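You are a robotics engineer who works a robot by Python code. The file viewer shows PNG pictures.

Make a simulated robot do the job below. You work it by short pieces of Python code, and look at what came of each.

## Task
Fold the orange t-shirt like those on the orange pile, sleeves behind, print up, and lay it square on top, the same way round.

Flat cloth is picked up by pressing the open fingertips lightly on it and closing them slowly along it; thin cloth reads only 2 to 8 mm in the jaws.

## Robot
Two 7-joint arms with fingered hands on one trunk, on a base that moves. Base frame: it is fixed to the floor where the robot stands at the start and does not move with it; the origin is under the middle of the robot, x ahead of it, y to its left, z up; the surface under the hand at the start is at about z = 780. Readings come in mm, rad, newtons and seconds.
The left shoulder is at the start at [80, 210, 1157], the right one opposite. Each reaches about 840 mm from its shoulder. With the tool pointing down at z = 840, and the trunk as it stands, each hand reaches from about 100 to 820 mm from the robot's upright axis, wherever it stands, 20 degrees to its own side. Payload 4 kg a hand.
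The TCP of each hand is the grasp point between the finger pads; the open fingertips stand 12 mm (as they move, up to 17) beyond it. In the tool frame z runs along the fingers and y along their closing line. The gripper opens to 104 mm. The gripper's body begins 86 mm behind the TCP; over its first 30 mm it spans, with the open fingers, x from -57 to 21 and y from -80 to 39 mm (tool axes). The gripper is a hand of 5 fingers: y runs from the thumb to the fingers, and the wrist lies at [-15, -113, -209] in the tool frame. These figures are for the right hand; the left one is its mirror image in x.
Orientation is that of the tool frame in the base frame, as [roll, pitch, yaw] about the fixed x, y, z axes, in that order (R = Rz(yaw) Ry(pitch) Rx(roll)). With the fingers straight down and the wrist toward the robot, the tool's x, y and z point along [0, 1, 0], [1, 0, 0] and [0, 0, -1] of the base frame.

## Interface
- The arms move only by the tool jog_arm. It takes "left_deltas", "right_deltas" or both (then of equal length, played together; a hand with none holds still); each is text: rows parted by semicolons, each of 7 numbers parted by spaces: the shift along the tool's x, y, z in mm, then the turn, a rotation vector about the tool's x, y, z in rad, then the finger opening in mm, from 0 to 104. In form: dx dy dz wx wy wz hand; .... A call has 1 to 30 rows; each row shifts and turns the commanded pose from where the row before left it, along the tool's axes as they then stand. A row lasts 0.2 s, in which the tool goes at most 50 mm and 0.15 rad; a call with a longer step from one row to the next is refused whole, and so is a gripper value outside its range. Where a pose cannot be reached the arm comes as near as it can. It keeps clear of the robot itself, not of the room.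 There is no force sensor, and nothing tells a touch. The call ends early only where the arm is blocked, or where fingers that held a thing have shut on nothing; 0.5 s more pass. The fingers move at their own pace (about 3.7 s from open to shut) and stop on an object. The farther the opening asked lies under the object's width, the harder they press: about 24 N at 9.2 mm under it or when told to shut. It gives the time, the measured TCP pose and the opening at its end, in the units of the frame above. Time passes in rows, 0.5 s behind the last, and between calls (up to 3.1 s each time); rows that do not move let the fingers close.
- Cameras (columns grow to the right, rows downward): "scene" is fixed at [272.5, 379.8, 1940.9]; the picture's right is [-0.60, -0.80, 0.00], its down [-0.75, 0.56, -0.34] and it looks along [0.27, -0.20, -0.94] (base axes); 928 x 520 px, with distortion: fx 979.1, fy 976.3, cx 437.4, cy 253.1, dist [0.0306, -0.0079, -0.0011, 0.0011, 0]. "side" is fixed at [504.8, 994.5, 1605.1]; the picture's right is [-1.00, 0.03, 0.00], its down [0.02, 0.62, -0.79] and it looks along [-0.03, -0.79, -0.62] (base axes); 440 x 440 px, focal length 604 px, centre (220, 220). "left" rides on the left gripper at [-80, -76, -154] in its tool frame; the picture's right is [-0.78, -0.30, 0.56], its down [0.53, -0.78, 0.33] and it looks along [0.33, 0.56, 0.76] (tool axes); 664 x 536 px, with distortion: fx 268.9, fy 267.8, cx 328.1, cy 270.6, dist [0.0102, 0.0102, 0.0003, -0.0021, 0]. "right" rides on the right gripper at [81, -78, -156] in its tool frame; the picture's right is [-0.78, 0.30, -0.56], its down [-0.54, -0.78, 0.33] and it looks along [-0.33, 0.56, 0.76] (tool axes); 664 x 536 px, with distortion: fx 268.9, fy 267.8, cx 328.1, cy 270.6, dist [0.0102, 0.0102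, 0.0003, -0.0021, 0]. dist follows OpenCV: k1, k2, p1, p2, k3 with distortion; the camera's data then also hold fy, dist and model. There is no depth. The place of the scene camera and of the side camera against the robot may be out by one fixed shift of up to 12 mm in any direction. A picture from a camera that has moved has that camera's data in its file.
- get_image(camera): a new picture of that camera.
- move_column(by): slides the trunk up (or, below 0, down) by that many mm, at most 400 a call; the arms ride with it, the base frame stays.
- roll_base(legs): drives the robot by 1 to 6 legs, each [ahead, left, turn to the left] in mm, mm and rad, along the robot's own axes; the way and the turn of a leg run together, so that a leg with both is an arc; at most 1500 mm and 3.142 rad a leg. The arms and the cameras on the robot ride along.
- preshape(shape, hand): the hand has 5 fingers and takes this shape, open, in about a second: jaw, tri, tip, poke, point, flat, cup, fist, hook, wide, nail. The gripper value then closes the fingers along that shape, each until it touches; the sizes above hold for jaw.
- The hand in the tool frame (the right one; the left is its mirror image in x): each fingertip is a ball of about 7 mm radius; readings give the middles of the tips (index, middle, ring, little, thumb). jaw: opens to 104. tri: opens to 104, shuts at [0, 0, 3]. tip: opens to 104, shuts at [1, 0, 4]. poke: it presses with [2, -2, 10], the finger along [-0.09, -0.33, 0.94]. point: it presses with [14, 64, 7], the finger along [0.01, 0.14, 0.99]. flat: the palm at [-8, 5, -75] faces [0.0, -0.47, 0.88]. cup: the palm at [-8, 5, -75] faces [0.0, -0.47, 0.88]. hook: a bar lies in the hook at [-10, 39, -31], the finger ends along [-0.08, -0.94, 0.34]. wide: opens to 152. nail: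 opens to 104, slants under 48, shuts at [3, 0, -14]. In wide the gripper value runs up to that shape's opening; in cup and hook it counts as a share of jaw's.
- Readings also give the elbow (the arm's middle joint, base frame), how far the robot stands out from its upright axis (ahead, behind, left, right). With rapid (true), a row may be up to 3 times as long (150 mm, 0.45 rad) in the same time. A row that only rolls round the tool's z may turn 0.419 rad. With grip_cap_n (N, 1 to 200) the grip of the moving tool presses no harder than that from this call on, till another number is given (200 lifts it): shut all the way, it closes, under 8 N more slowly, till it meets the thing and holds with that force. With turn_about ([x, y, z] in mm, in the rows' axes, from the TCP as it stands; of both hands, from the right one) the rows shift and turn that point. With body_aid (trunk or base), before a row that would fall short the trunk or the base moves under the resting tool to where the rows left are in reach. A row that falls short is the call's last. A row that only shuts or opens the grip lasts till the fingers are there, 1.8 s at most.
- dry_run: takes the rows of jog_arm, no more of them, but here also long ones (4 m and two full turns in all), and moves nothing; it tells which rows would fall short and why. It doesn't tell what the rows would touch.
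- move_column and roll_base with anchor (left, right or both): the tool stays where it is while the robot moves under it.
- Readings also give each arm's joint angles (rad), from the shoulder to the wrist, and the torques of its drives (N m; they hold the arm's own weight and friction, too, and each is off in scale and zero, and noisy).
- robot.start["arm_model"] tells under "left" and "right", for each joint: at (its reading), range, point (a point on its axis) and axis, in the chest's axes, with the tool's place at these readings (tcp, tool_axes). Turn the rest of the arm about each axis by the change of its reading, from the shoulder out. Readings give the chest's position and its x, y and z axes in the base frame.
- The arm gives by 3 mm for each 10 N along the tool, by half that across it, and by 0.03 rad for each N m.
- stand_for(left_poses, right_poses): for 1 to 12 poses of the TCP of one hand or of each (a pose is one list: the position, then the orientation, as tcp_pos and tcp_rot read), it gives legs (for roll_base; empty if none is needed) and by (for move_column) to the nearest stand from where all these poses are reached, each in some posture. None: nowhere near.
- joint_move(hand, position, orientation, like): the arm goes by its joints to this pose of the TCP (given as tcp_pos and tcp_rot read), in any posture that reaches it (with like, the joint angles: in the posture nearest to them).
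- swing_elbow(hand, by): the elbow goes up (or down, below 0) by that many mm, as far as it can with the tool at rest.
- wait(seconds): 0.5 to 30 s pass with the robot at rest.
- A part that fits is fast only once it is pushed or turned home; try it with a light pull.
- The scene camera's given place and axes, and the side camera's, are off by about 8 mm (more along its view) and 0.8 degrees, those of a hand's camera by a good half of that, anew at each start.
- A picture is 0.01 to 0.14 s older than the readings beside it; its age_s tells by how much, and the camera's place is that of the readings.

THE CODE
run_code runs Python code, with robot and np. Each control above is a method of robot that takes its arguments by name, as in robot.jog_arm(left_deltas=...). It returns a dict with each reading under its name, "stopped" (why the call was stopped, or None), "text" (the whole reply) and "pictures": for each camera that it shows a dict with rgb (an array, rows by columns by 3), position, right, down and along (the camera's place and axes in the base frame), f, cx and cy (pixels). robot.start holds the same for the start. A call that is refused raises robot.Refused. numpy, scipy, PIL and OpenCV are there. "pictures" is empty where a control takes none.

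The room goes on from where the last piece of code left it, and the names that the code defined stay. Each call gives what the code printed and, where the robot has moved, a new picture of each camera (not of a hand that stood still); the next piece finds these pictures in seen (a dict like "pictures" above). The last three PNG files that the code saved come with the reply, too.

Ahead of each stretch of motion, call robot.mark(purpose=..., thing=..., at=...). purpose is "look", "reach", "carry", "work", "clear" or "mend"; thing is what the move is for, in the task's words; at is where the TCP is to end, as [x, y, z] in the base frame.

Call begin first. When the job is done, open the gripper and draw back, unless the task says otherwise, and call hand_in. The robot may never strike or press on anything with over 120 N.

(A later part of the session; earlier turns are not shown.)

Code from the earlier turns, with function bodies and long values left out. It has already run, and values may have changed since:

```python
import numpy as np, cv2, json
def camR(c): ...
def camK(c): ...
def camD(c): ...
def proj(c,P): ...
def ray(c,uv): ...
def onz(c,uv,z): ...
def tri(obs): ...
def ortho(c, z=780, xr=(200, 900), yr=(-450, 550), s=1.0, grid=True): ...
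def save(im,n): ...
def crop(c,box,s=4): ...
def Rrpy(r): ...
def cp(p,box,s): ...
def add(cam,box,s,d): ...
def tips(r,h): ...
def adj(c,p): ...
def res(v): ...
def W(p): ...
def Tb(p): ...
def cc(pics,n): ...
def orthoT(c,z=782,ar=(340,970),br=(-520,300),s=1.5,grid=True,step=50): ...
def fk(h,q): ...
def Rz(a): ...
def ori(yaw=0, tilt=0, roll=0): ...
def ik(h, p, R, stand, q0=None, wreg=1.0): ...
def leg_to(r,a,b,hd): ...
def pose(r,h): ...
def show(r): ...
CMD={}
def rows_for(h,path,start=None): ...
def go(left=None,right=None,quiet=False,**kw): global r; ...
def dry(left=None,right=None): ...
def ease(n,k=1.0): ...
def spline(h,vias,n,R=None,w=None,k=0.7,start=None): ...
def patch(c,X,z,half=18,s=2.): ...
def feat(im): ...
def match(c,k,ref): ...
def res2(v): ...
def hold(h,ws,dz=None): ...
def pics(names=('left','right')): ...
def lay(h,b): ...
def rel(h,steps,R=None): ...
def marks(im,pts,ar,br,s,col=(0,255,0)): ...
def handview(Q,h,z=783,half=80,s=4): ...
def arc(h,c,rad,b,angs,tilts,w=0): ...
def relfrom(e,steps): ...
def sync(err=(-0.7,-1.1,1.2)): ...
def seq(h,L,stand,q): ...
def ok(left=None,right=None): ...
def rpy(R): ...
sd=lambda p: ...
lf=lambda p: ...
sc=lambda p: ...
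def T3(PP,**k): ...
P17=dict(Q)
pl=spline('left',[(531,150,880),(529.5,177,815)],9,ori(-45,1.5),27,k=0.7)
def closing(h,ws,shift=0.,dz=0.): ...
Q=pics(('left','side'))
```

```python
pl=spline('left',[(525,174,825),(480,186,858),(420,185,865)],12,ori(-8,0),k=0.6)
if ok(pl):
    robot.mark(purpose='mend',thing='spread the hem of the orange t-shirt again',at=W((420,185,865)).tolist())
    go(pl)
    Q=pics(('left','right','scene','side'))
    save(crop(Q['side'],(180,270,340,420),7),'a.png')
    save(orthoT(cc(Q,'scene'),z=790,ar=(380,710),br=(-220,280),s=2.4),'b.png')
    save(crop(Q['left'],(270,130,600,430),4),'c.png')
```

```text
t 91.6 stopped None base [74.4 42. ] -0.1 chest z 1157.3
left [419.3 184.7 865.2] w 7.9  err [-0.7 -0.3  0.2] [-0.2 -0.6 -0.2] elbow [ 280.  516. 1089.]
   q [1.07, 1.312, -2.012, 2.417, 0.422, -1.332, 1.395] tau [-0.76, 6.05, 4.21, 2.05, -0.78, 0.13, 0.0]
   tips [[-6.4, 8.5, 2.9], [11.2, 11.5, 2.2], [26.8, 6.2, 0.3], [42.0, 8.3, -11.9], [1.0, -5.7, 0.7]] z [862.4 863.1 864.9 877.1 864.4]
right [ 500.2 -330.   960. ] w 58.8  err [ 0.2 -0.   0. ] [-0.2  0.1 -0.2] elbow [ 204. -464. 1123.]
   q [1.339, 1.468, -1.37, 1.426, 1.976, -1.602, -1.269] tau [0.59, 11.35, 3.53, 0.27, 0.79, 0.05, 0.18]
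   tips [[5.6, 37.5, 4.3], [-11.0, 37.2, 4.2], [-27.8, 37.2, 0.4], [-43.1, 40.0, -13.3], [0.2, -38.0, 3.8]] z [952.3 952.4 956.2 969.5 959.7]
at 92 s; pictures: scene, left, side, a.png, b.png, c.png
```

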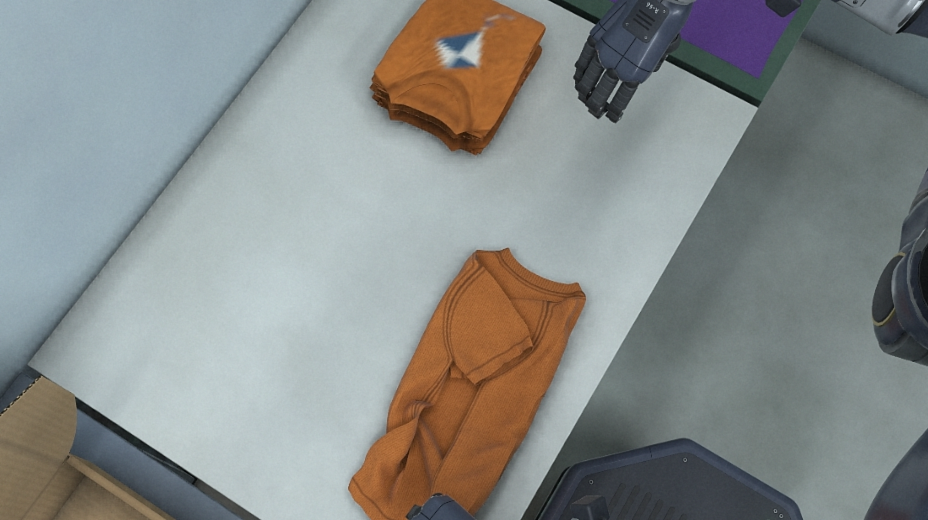

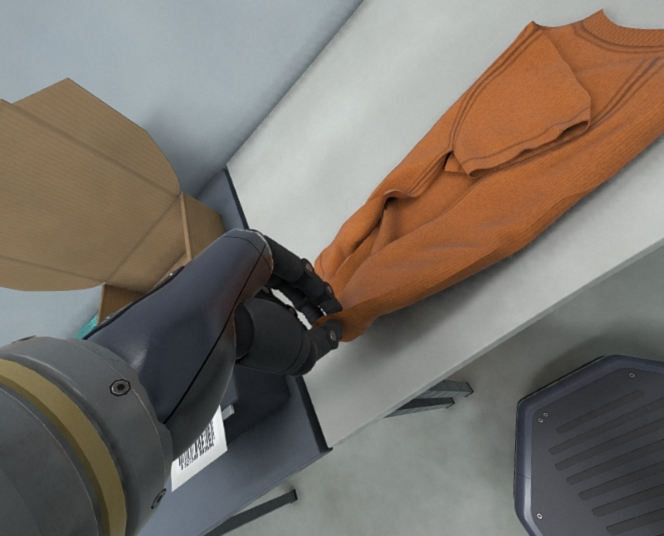

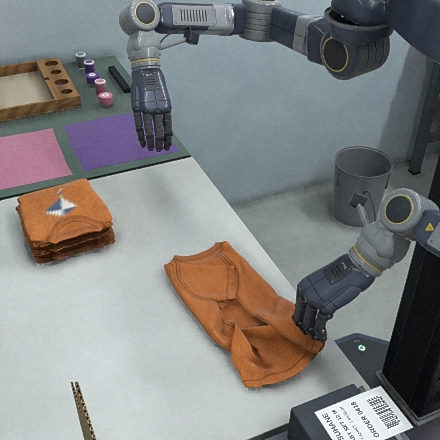

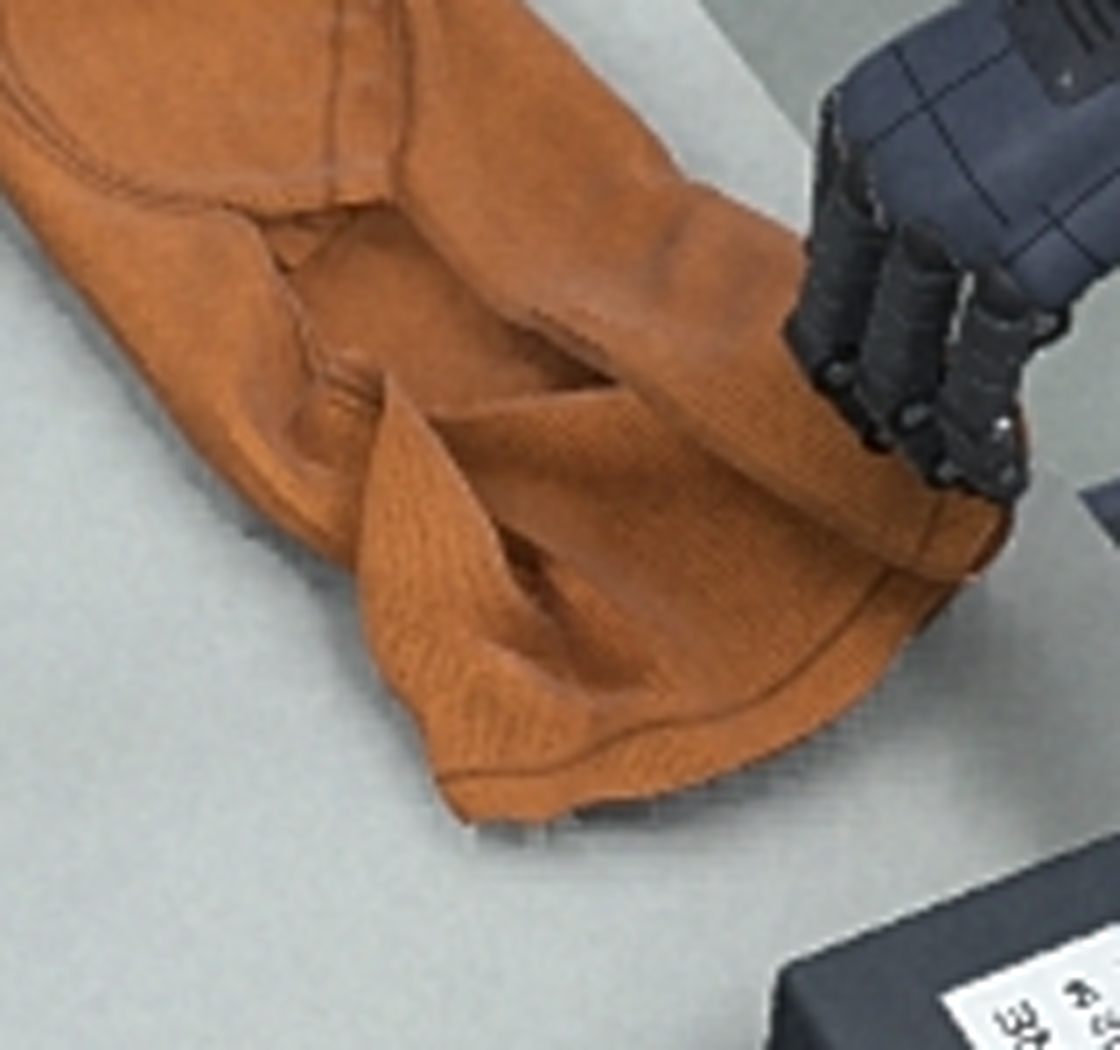

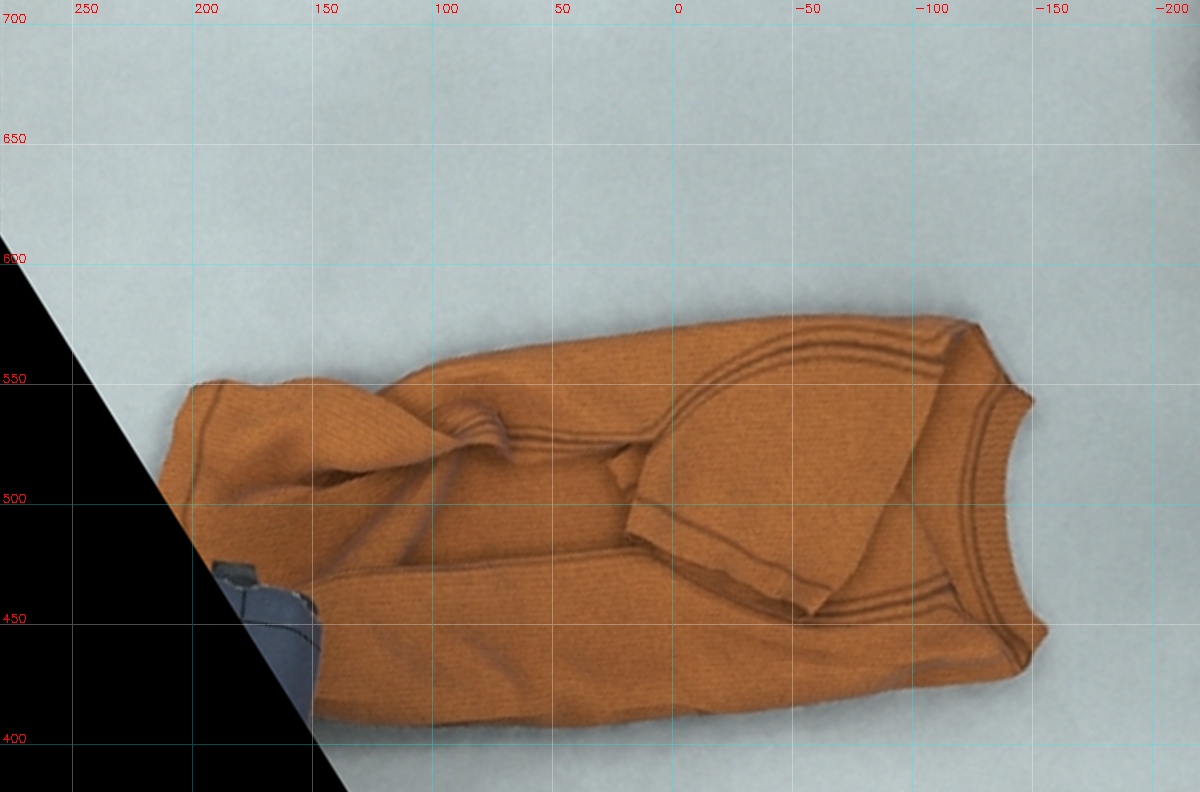

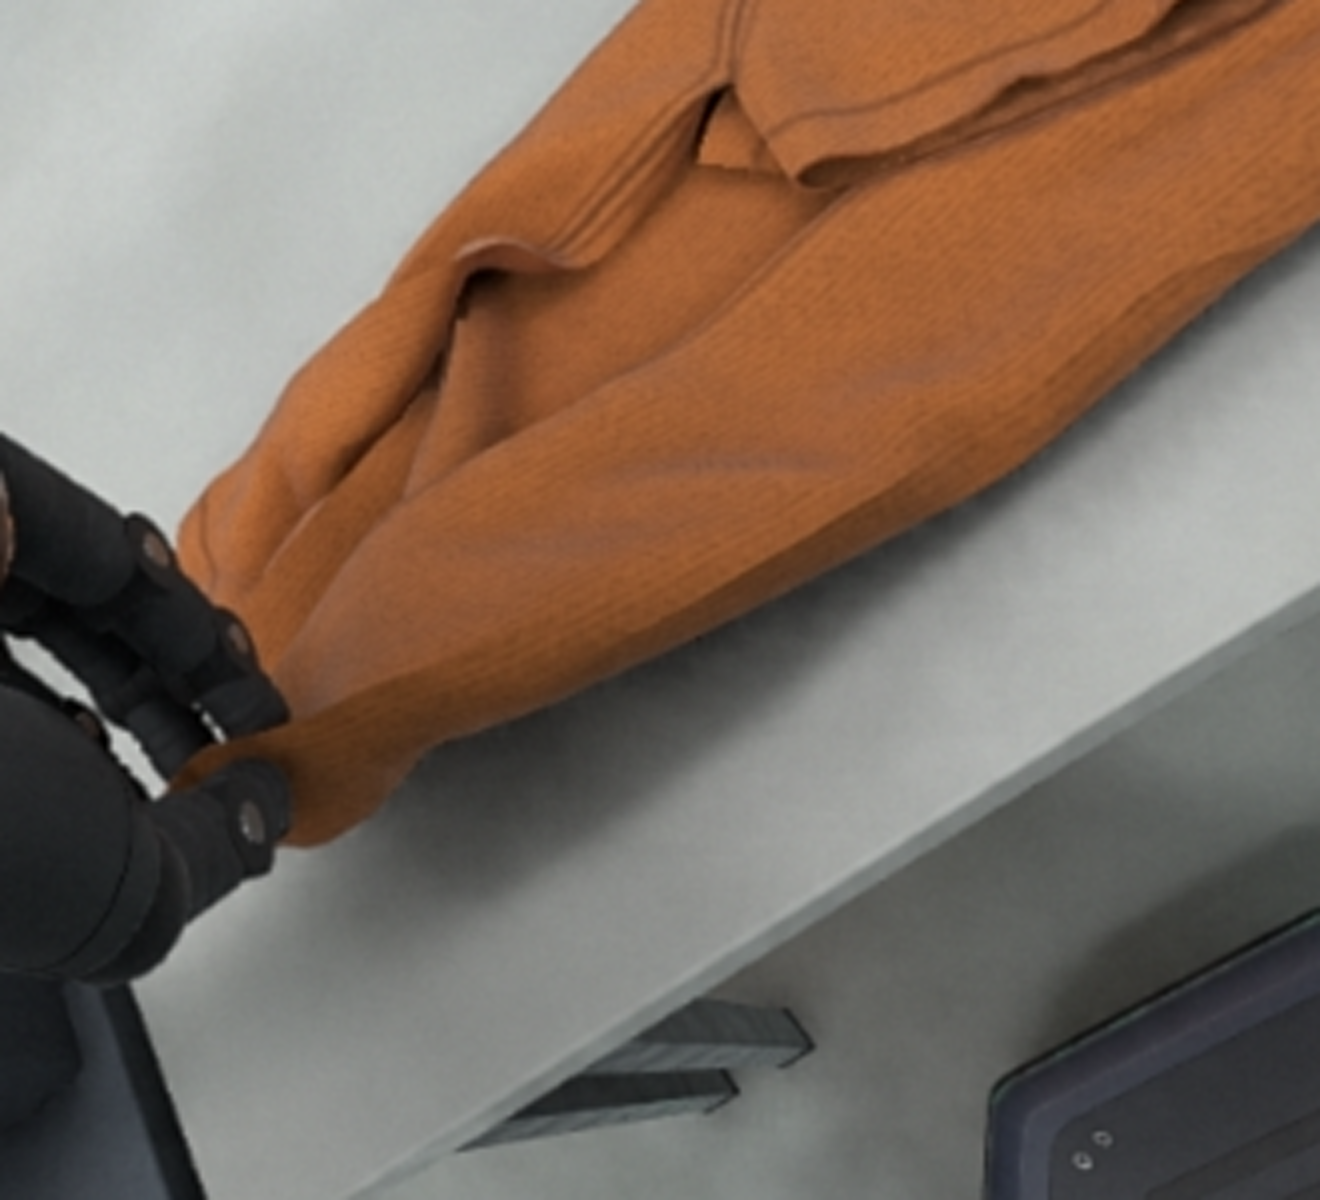

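```python
P18=dict(Q)
pl=spline('left',[(412,212,830),(407,226,801)],8,ori(0,12),k=0.7)
pl+=relfrom(pl[-1],[(-1,0,0,14),(-3,0,0,20),(-6,0,1,26),(-8,0,5,30),(-8,0,16,30),(-4,0,34,30)])
pl+=spline('left',[(440,222,862),(490,215,865)],4,ori(0,3),30,k=0.4,start=pl[-1])
if ok(pl):
    robot.mark(purpose='mend',thing='set the near hem corner of the orange t-shirt back in line',at=W((407,226,801)).tolist())
    go(pl)
    Q=pics(('left','right','scene','side'))
    save(crop(Q['side'],(180,270,340,420),7),'a.png')
    save(orthoT(cc(Q,'scene'),z=790,ar=(360,690),br=(-220,280),s=2.4),'b.png')
    save(orthoT(cc(Q,'left'),z=788,ar=(360,620),br=(0,280),s=4,step=20),'c.png')
```

```text
left hand would fall short: row 8, 10 (row 8: joint 3 at its end (1 is at the shoulder); short by 5.0 mm and 0.017 rad; another posture of the arm reaches the last pose; with body_aid the robot looks for a place from which the rows are in reach)
left fingertips at the last pose, as now bent (base frame): [[387.0, 377.0, 863.0], [383.0, 393.0, 863.0], [372.0, 406.0, 866.0], [368.0, 421.0, 878.0], [371.0, 377.0, 864.0]]
at 92 s; pictures: scene, side
```

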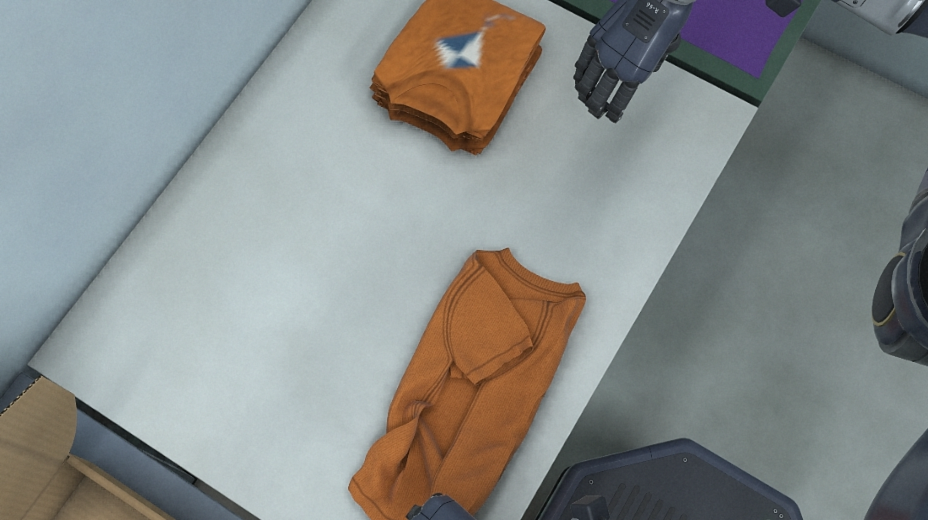

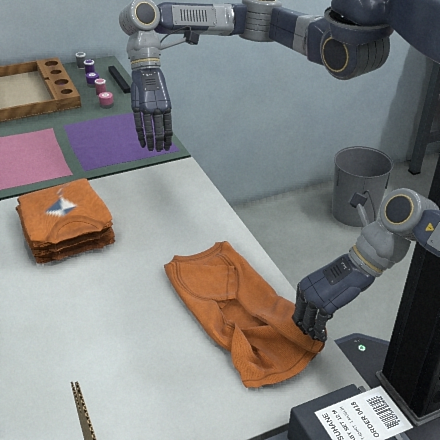

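```python
for yaw,tl in[(-8,8),(-12,8),(-15,5),(-20,5)]:
    pl=spline('left',[(413,212,830),(409,226,801)],8,ori(yaw,tl),k=0.7)
    pl+=relfrom(pl[-1],[(-1,0,0,14),(-3,0,0,20),(-6,0,1,26),(-7,0,5,30),(-7,0,16,30),(-3,0,34,30)])
    pl+=spline('left',[(440,222,862),(490,215,865)],4,ori(-5,3),30,k=0.4,start=pl[-1])
    if ok(pl):
        print(yaw,tl)
        robot.mark(purpose='mend',thing='set the near hem corner of the orange t-shirt back in line',at=W((409,226,801)).tolist())
        go(pl)
        Q=pics(('left','right','scene','side'))
        save(crop(Q['side'],(180,270,340,420),7),'a.png')
        save(orthoT(cc(Q,'scene'),z=790,ar=(360,690),br=(-220,280),s=2.4),'b.png')
        save(orthoT(cc(Q,'left'),z=788,ar=(360,620),br=(0,280),s=4,step=20),'c.png')
        break
```

```text
-8 8
t 95.7 stopped None base [74.4 42. ] -0.1 chest z 1156.3
left [489.3 215.  865.5] w 29.3  err [-0.7 -0.   0.5] [-0.1 -0.2 -0.4] elbow [ 278.  525. 1128.]
   q [1.087, 1.452, -1.957, 2.234, 0.527, -1.108, 1.367] tau [0.14, 6.5, 4.82, 1.61, -0.92, 0.25, 0.01]
   tips [[-6.1, 22.2, 4.1], [11.9, 21.9, 3.7], [27.8, 22.3, 0.0], [42.1, 24.4, -11.9], [0.0, -22.8, 3.4]] z [862.7 863.  866.7 878.7 860.8]
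right [ 500.1 -330.   960.1] w 58.8  err [0.1 0.  0.1] [-0.2  0.1 -0.2] elbow [ 204. -464. 1122.]
   q [1.339, 1.47, -1.368, 1.428, 1.976, -1.602, -1.269] tau [0.89, 11.23, 3.58, 0.54, 0.81, 0.01, 0.19]
   tips [[5.6, 37.5, 4.3], [-11.0, 37.2, 4.2], [-27.8, 37.2, 0.4], [-43.1, 40.0, -13.3], [0.2, -38.0, 3.8]] z [952.4 952.5 956.3 969.6 959.8]
at 96 s; pictures: scene, left, side, a.png, b.png, c.png
```

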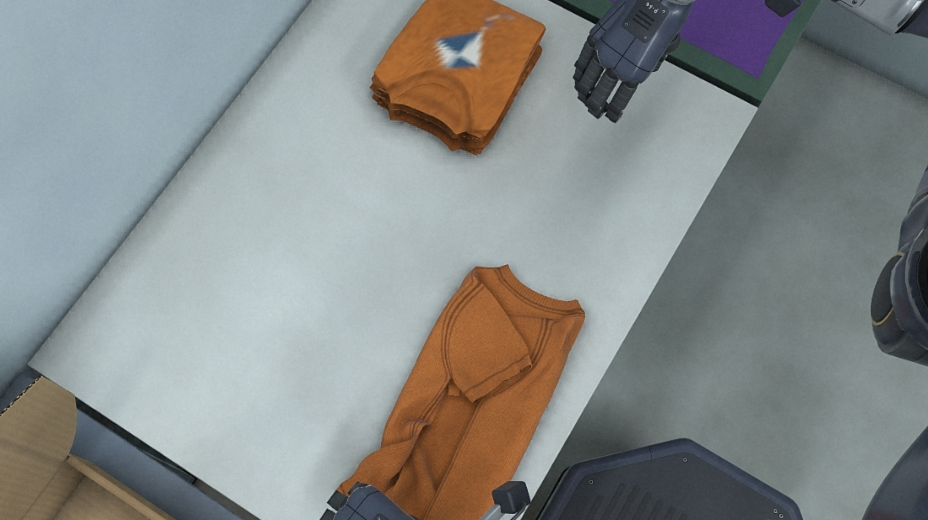

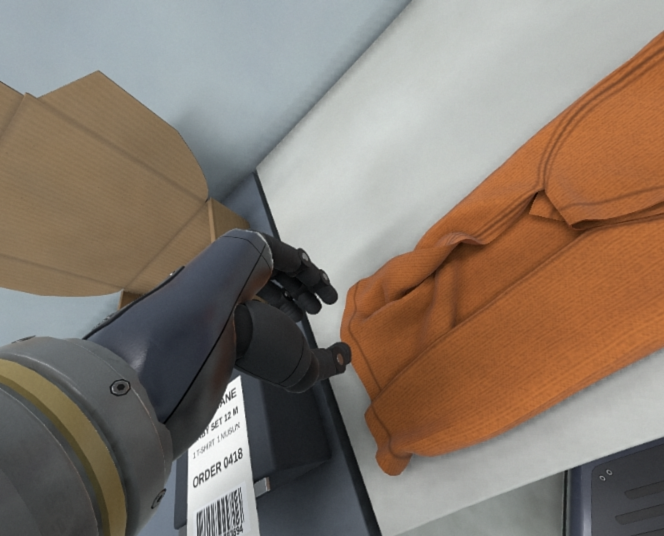

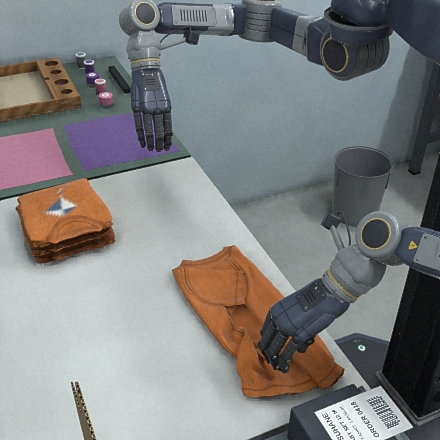

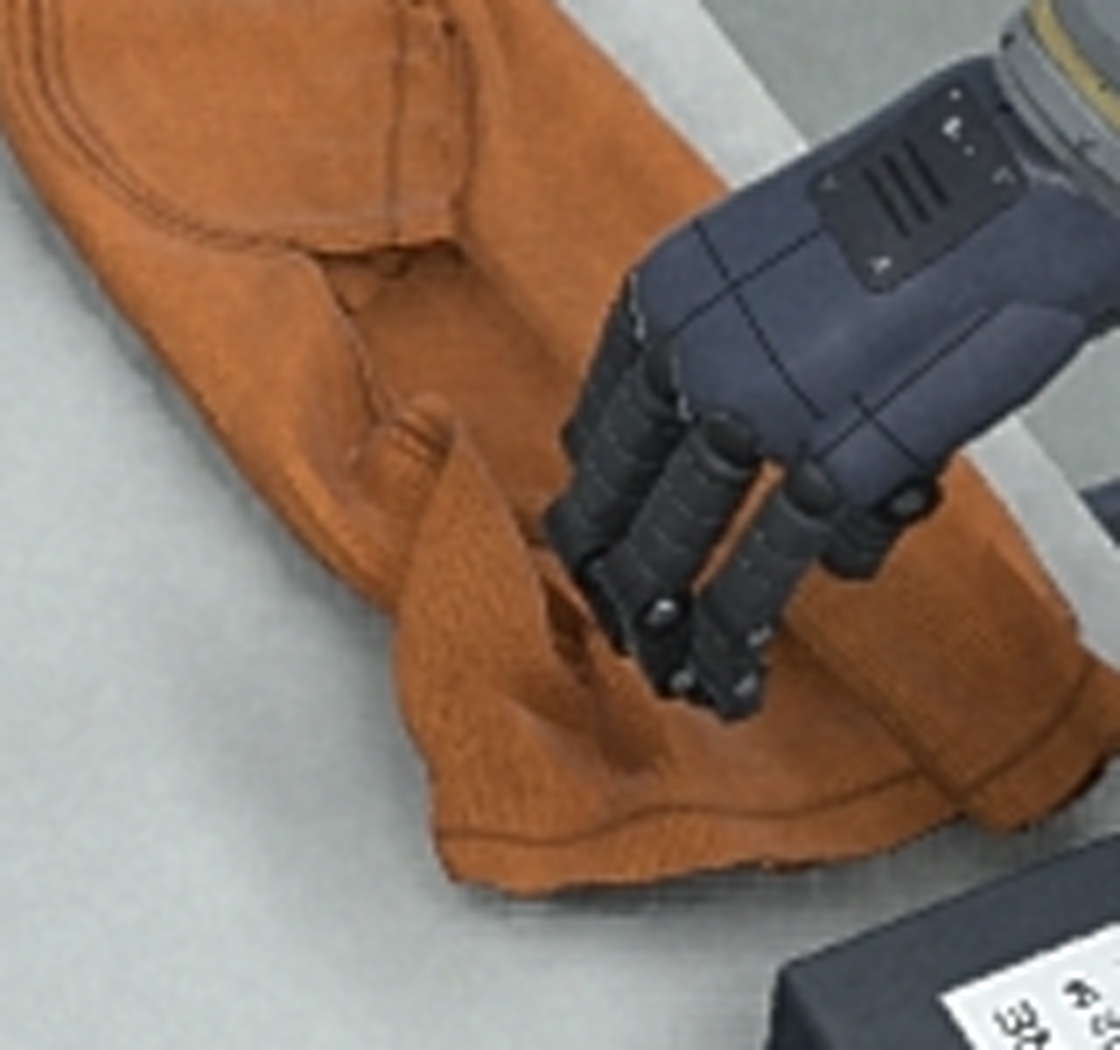

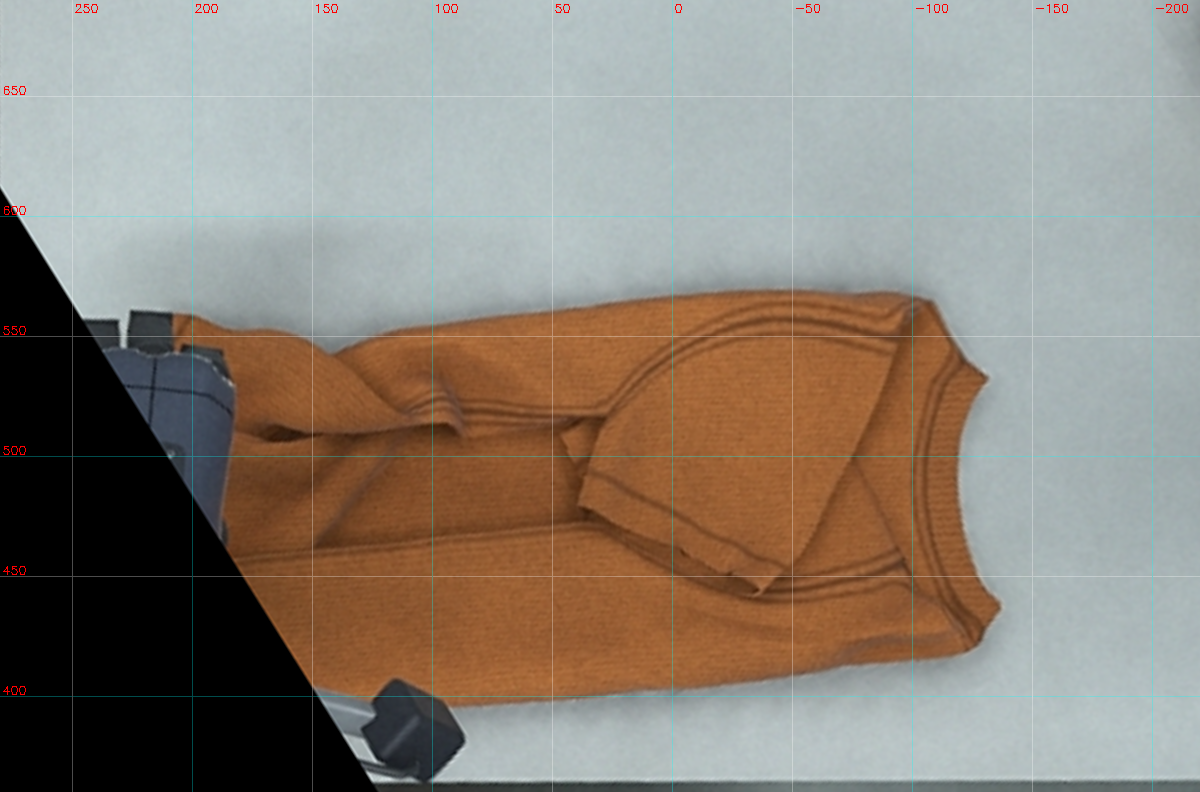

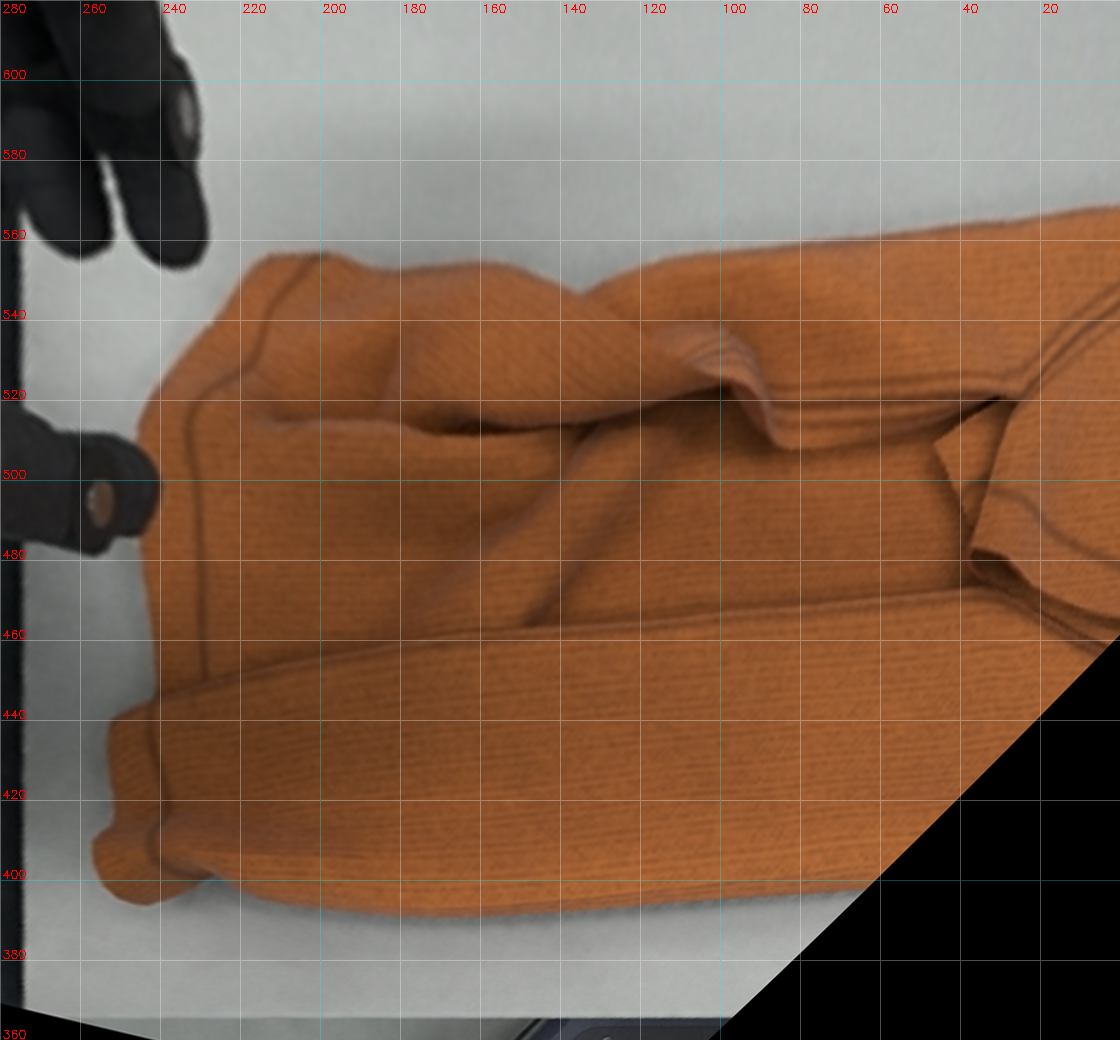

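```python
P19=dict(Q)
pl=spline('left',[(535,185,842),(548,172,820)],6,ori(0,1),19,k=0.7)
if ok(pl):
    robot.mark(purpose='mend',thing='twisted far flap of the orange t-shirt',at=W((548,172,794)).tolist())
    go(pl)
    Q=pics(('left','side','right'))
    save(handview(Q,'left',792,100,4),'a.png')
    save(crop(Q['left'],(270,180,520,430),4),'b.png')
    save(crop(Q['right'],(260,30,400,200),6),'c.png')
```

```text
t 97.3 stopped None base [74.4 42. ] -0.1 chest z 1157.2
left [547.  171.3 820.9] w 18.7  err [-1.  -0.7  0.9] [-0.2 -0.3 -0.3] elbow [ 347.  472. 1088.]
   q [0.792, 1.314, -1.925, 1.936, 0.513, -1.18, 1.445] tau [-0.26, 7.07, 5.35, 1.4, -0.95, 0.17, 0.0]
   tips [[-6.0, 16.4, 4.0], [11.0, 16.3, 4.5], [27.0, 16.5, -0.2], [42.9, 19.5, -11.7], [-0.1, -15.9, 2.9]] z [817.3 816.7 821.4 832.9 817.6]
right [ 500.2 -330.2  960. ] w 58.8  err [ 0.2 -0.2  0. ] [-0.2  0.1 -0.2] elbow [ 204. -464. 1123.]
   q [1.34, 1.468, -1.368, 1.428, 1.976, -1.602, -1.269] tau [0.5, 11.37, 3.54, 0.13, 0.79, 0.02, 0.16]
   tips [[5.6, 37.5, 4.3], [-11.0, 37.2, 4.2], [-27.8, 37.2, 0.4], [-43.1, 40.0, -13.3], [0.2, -38.0, 3.8]] z [952.3 952.4 956.2 969.5 959.7]
at 97 s; pictures: scene, left, side, a.png, b.png, c.png
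```

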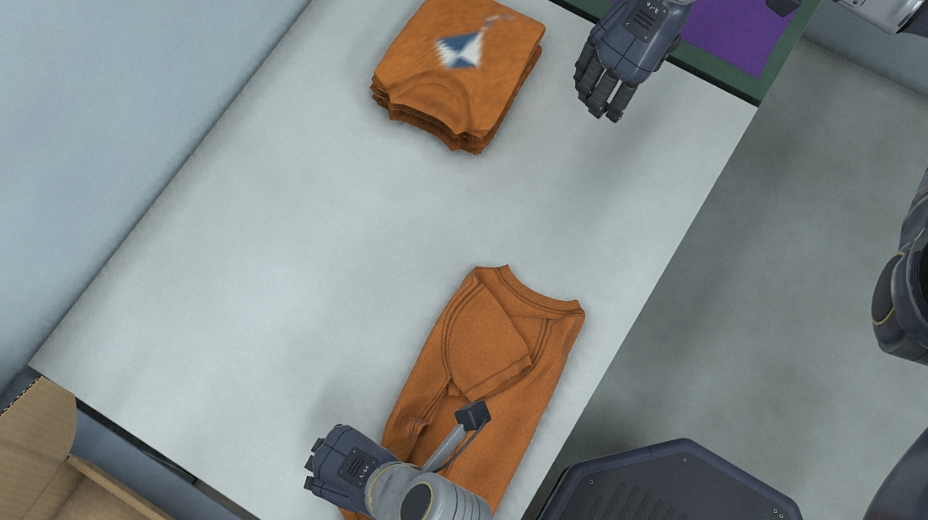

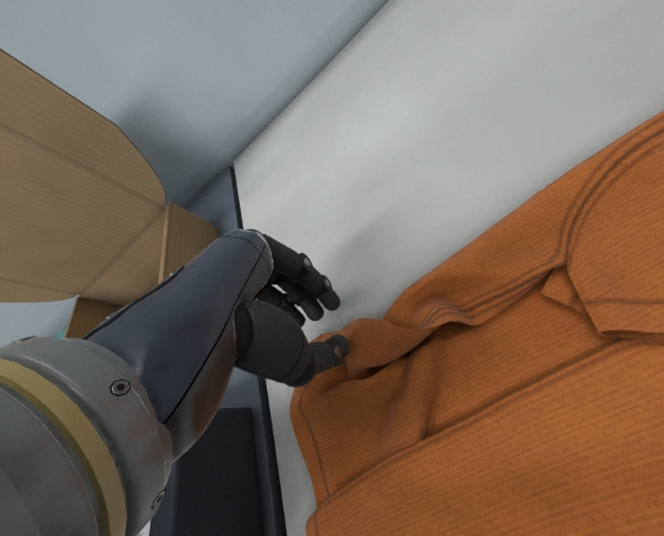

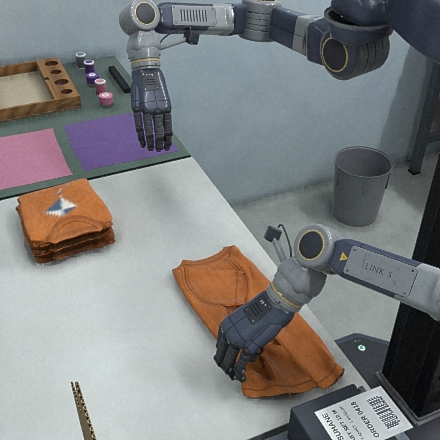

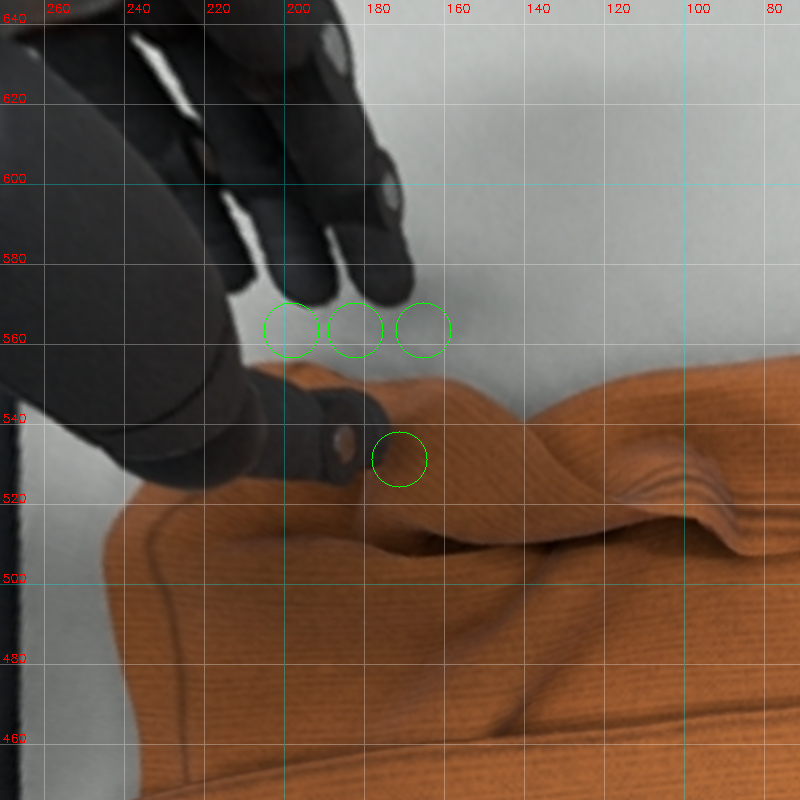

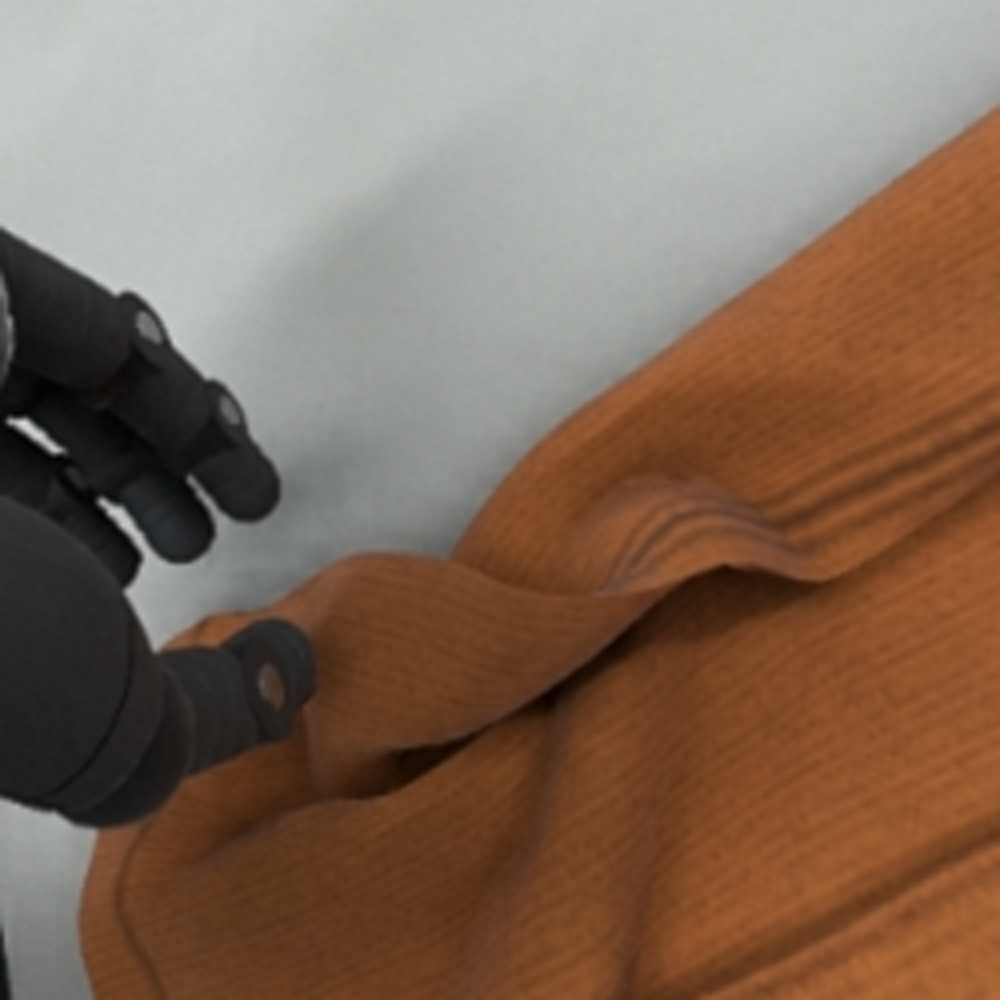

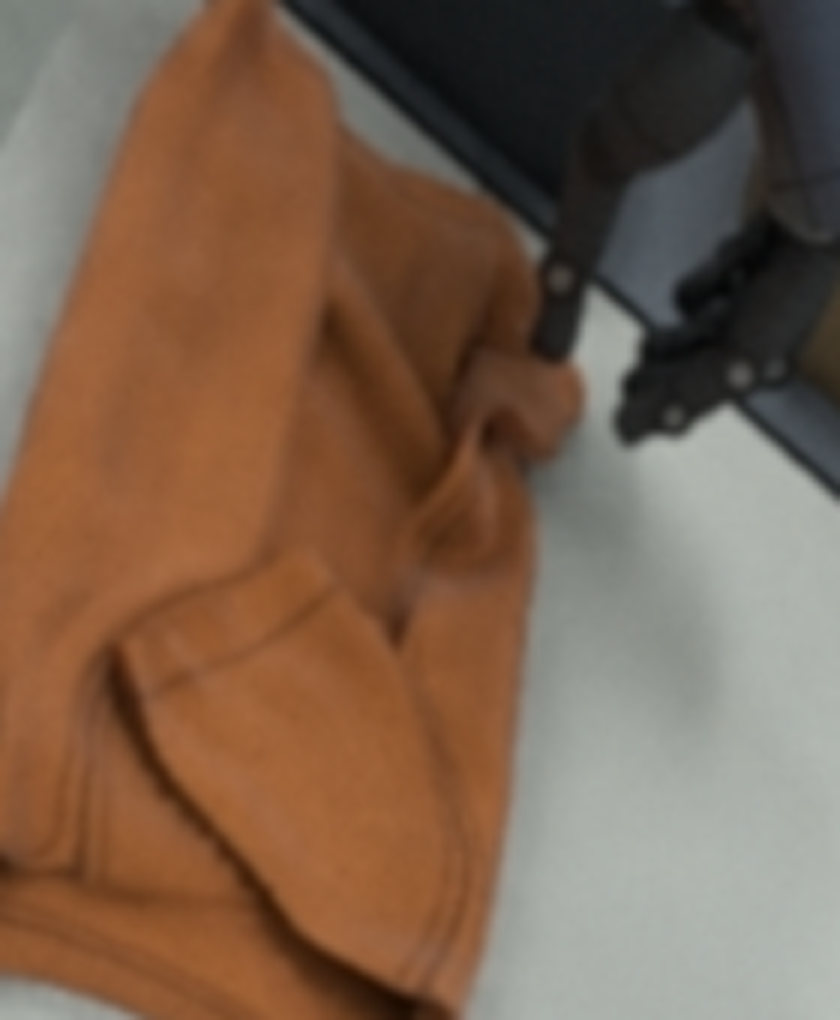

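```python
go(spline('left',[(545,167,795)],4,ori(0,-3),21),quiet=True)
go(closing('left',[17,14,11,0,0],-3))
pl=spline('left',[(550,169,820),(572,178,838),(585,184,835)],9,ori(0,-8),k=0.7)
if ok(pl):
    robot.mark(purpose='mend',thing='draw out the twisted far flap of the orange t-shirt',at=W((585,184,835)).tolist())
    go(pl)
    Q=pics(('left','right','scene','side'))
    save(crop(Q['side'],(180,270,350,420),7),'a.png')
    save(orthoT(cc(Q,'scene'),z=790,ar=(360,690),br=(-220,280),s=2.4),'b.png')
    save(crop(Q['left'],(270,200,600,536),3),'c.png')
```

```text
t 100.2 stopped None base [74.4 42. ] -0.1 chest z 1157.0
left [541.2 165.8 795.8] w 11.8  err [-0.8 -1.2  0.8] [-0.1 -0.3 -0.1] elbow [ 354.  463. 1081.]
   q [0.752, 1.29, -1.951, 1.871, 0.559, -1.161, 1.436] tau [-0.24, 7.16, 5.67, 1.75, -0.74, 0.09, 0.0]
   tips [[-6.1, 8.7, 3.3], [10.6, 11.6, 3.0], [28.2, 9.2, 0.9], [42.7, 10.2, -12.1], [-0.4, -5.2, -0.1]] z [792.1 792.2 794.4 807.3 796.1]
right [ 500.2 -330.2  960. ] w 58.8  err [ 0.2 -0.2  0. ] [-0.2  0.1 -0.2] elbow [ 204. -464. 1123.]
   q [1.339, 1.47, -1.368, 1.428, 1.976, -1.602, -1.269] tau [0.57, 11.3, 3.58, 0.28, 0.79, 0.01, 0.18]
   tips [[5.6, 37.5, 4.3], [-11.0, 37.2, 4.2], [-27.8, 37.2, 0.4], [-43.1, 40.0, -13.3], [0.2, -38.0, 3.8]] z [952.3 952.4 956.2 969.5 959.7]
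t 102.4 stopped None base [74.4 42. ] -0.1 chest z 1156.2
left [584.6 183.4 835.9] w 5.3  err [-0.4 -0.6  0.9] [-0.3 -0.5  0. ] elbow [ 363.  464. 1113.]
   q [0.731, 1.41, -1.796, 1.728, 0.89, -1.14, 1.189] tau [0.09, 8.12, 6.08, 1.07, -0.74, 0.27, 0.04]
   tips [[-6.4, 8.7, 4.3], [11.5, 9.6, 2.9], [27.9, 3.9, 1.9], [43.2, 6.2, -12.0], [-1.4, -4.3, 0.9]] z [830.5 831.7 833.4 846.8 835.6]
right [ 500.2 -330.2  960. ] w 58.8  err [ 0.2 -0.2  0. ] [-0.2  0.1 -0.2] elbow [ 204. -464. 1122.]
   q [1.34, 1.47, -1.368, 1.428, 1.977, -1.602, -1.269] tau [0.58, 11.12, 3.64, 0.24, 0.8, 0.02, 0.18]
   tips [[5.6, 37.5, 4.3], [-11.0, 37.2, 4.2], [-27.8, 37.2, 0.4], [-43.1, 40.0, -13.3], [0.2, -38.0, 3.8]] z [952.3 952.4 956.2 969.5 959.7]
at 102 s; pictures: scene, left, side, a.png, b.png, c.png
```

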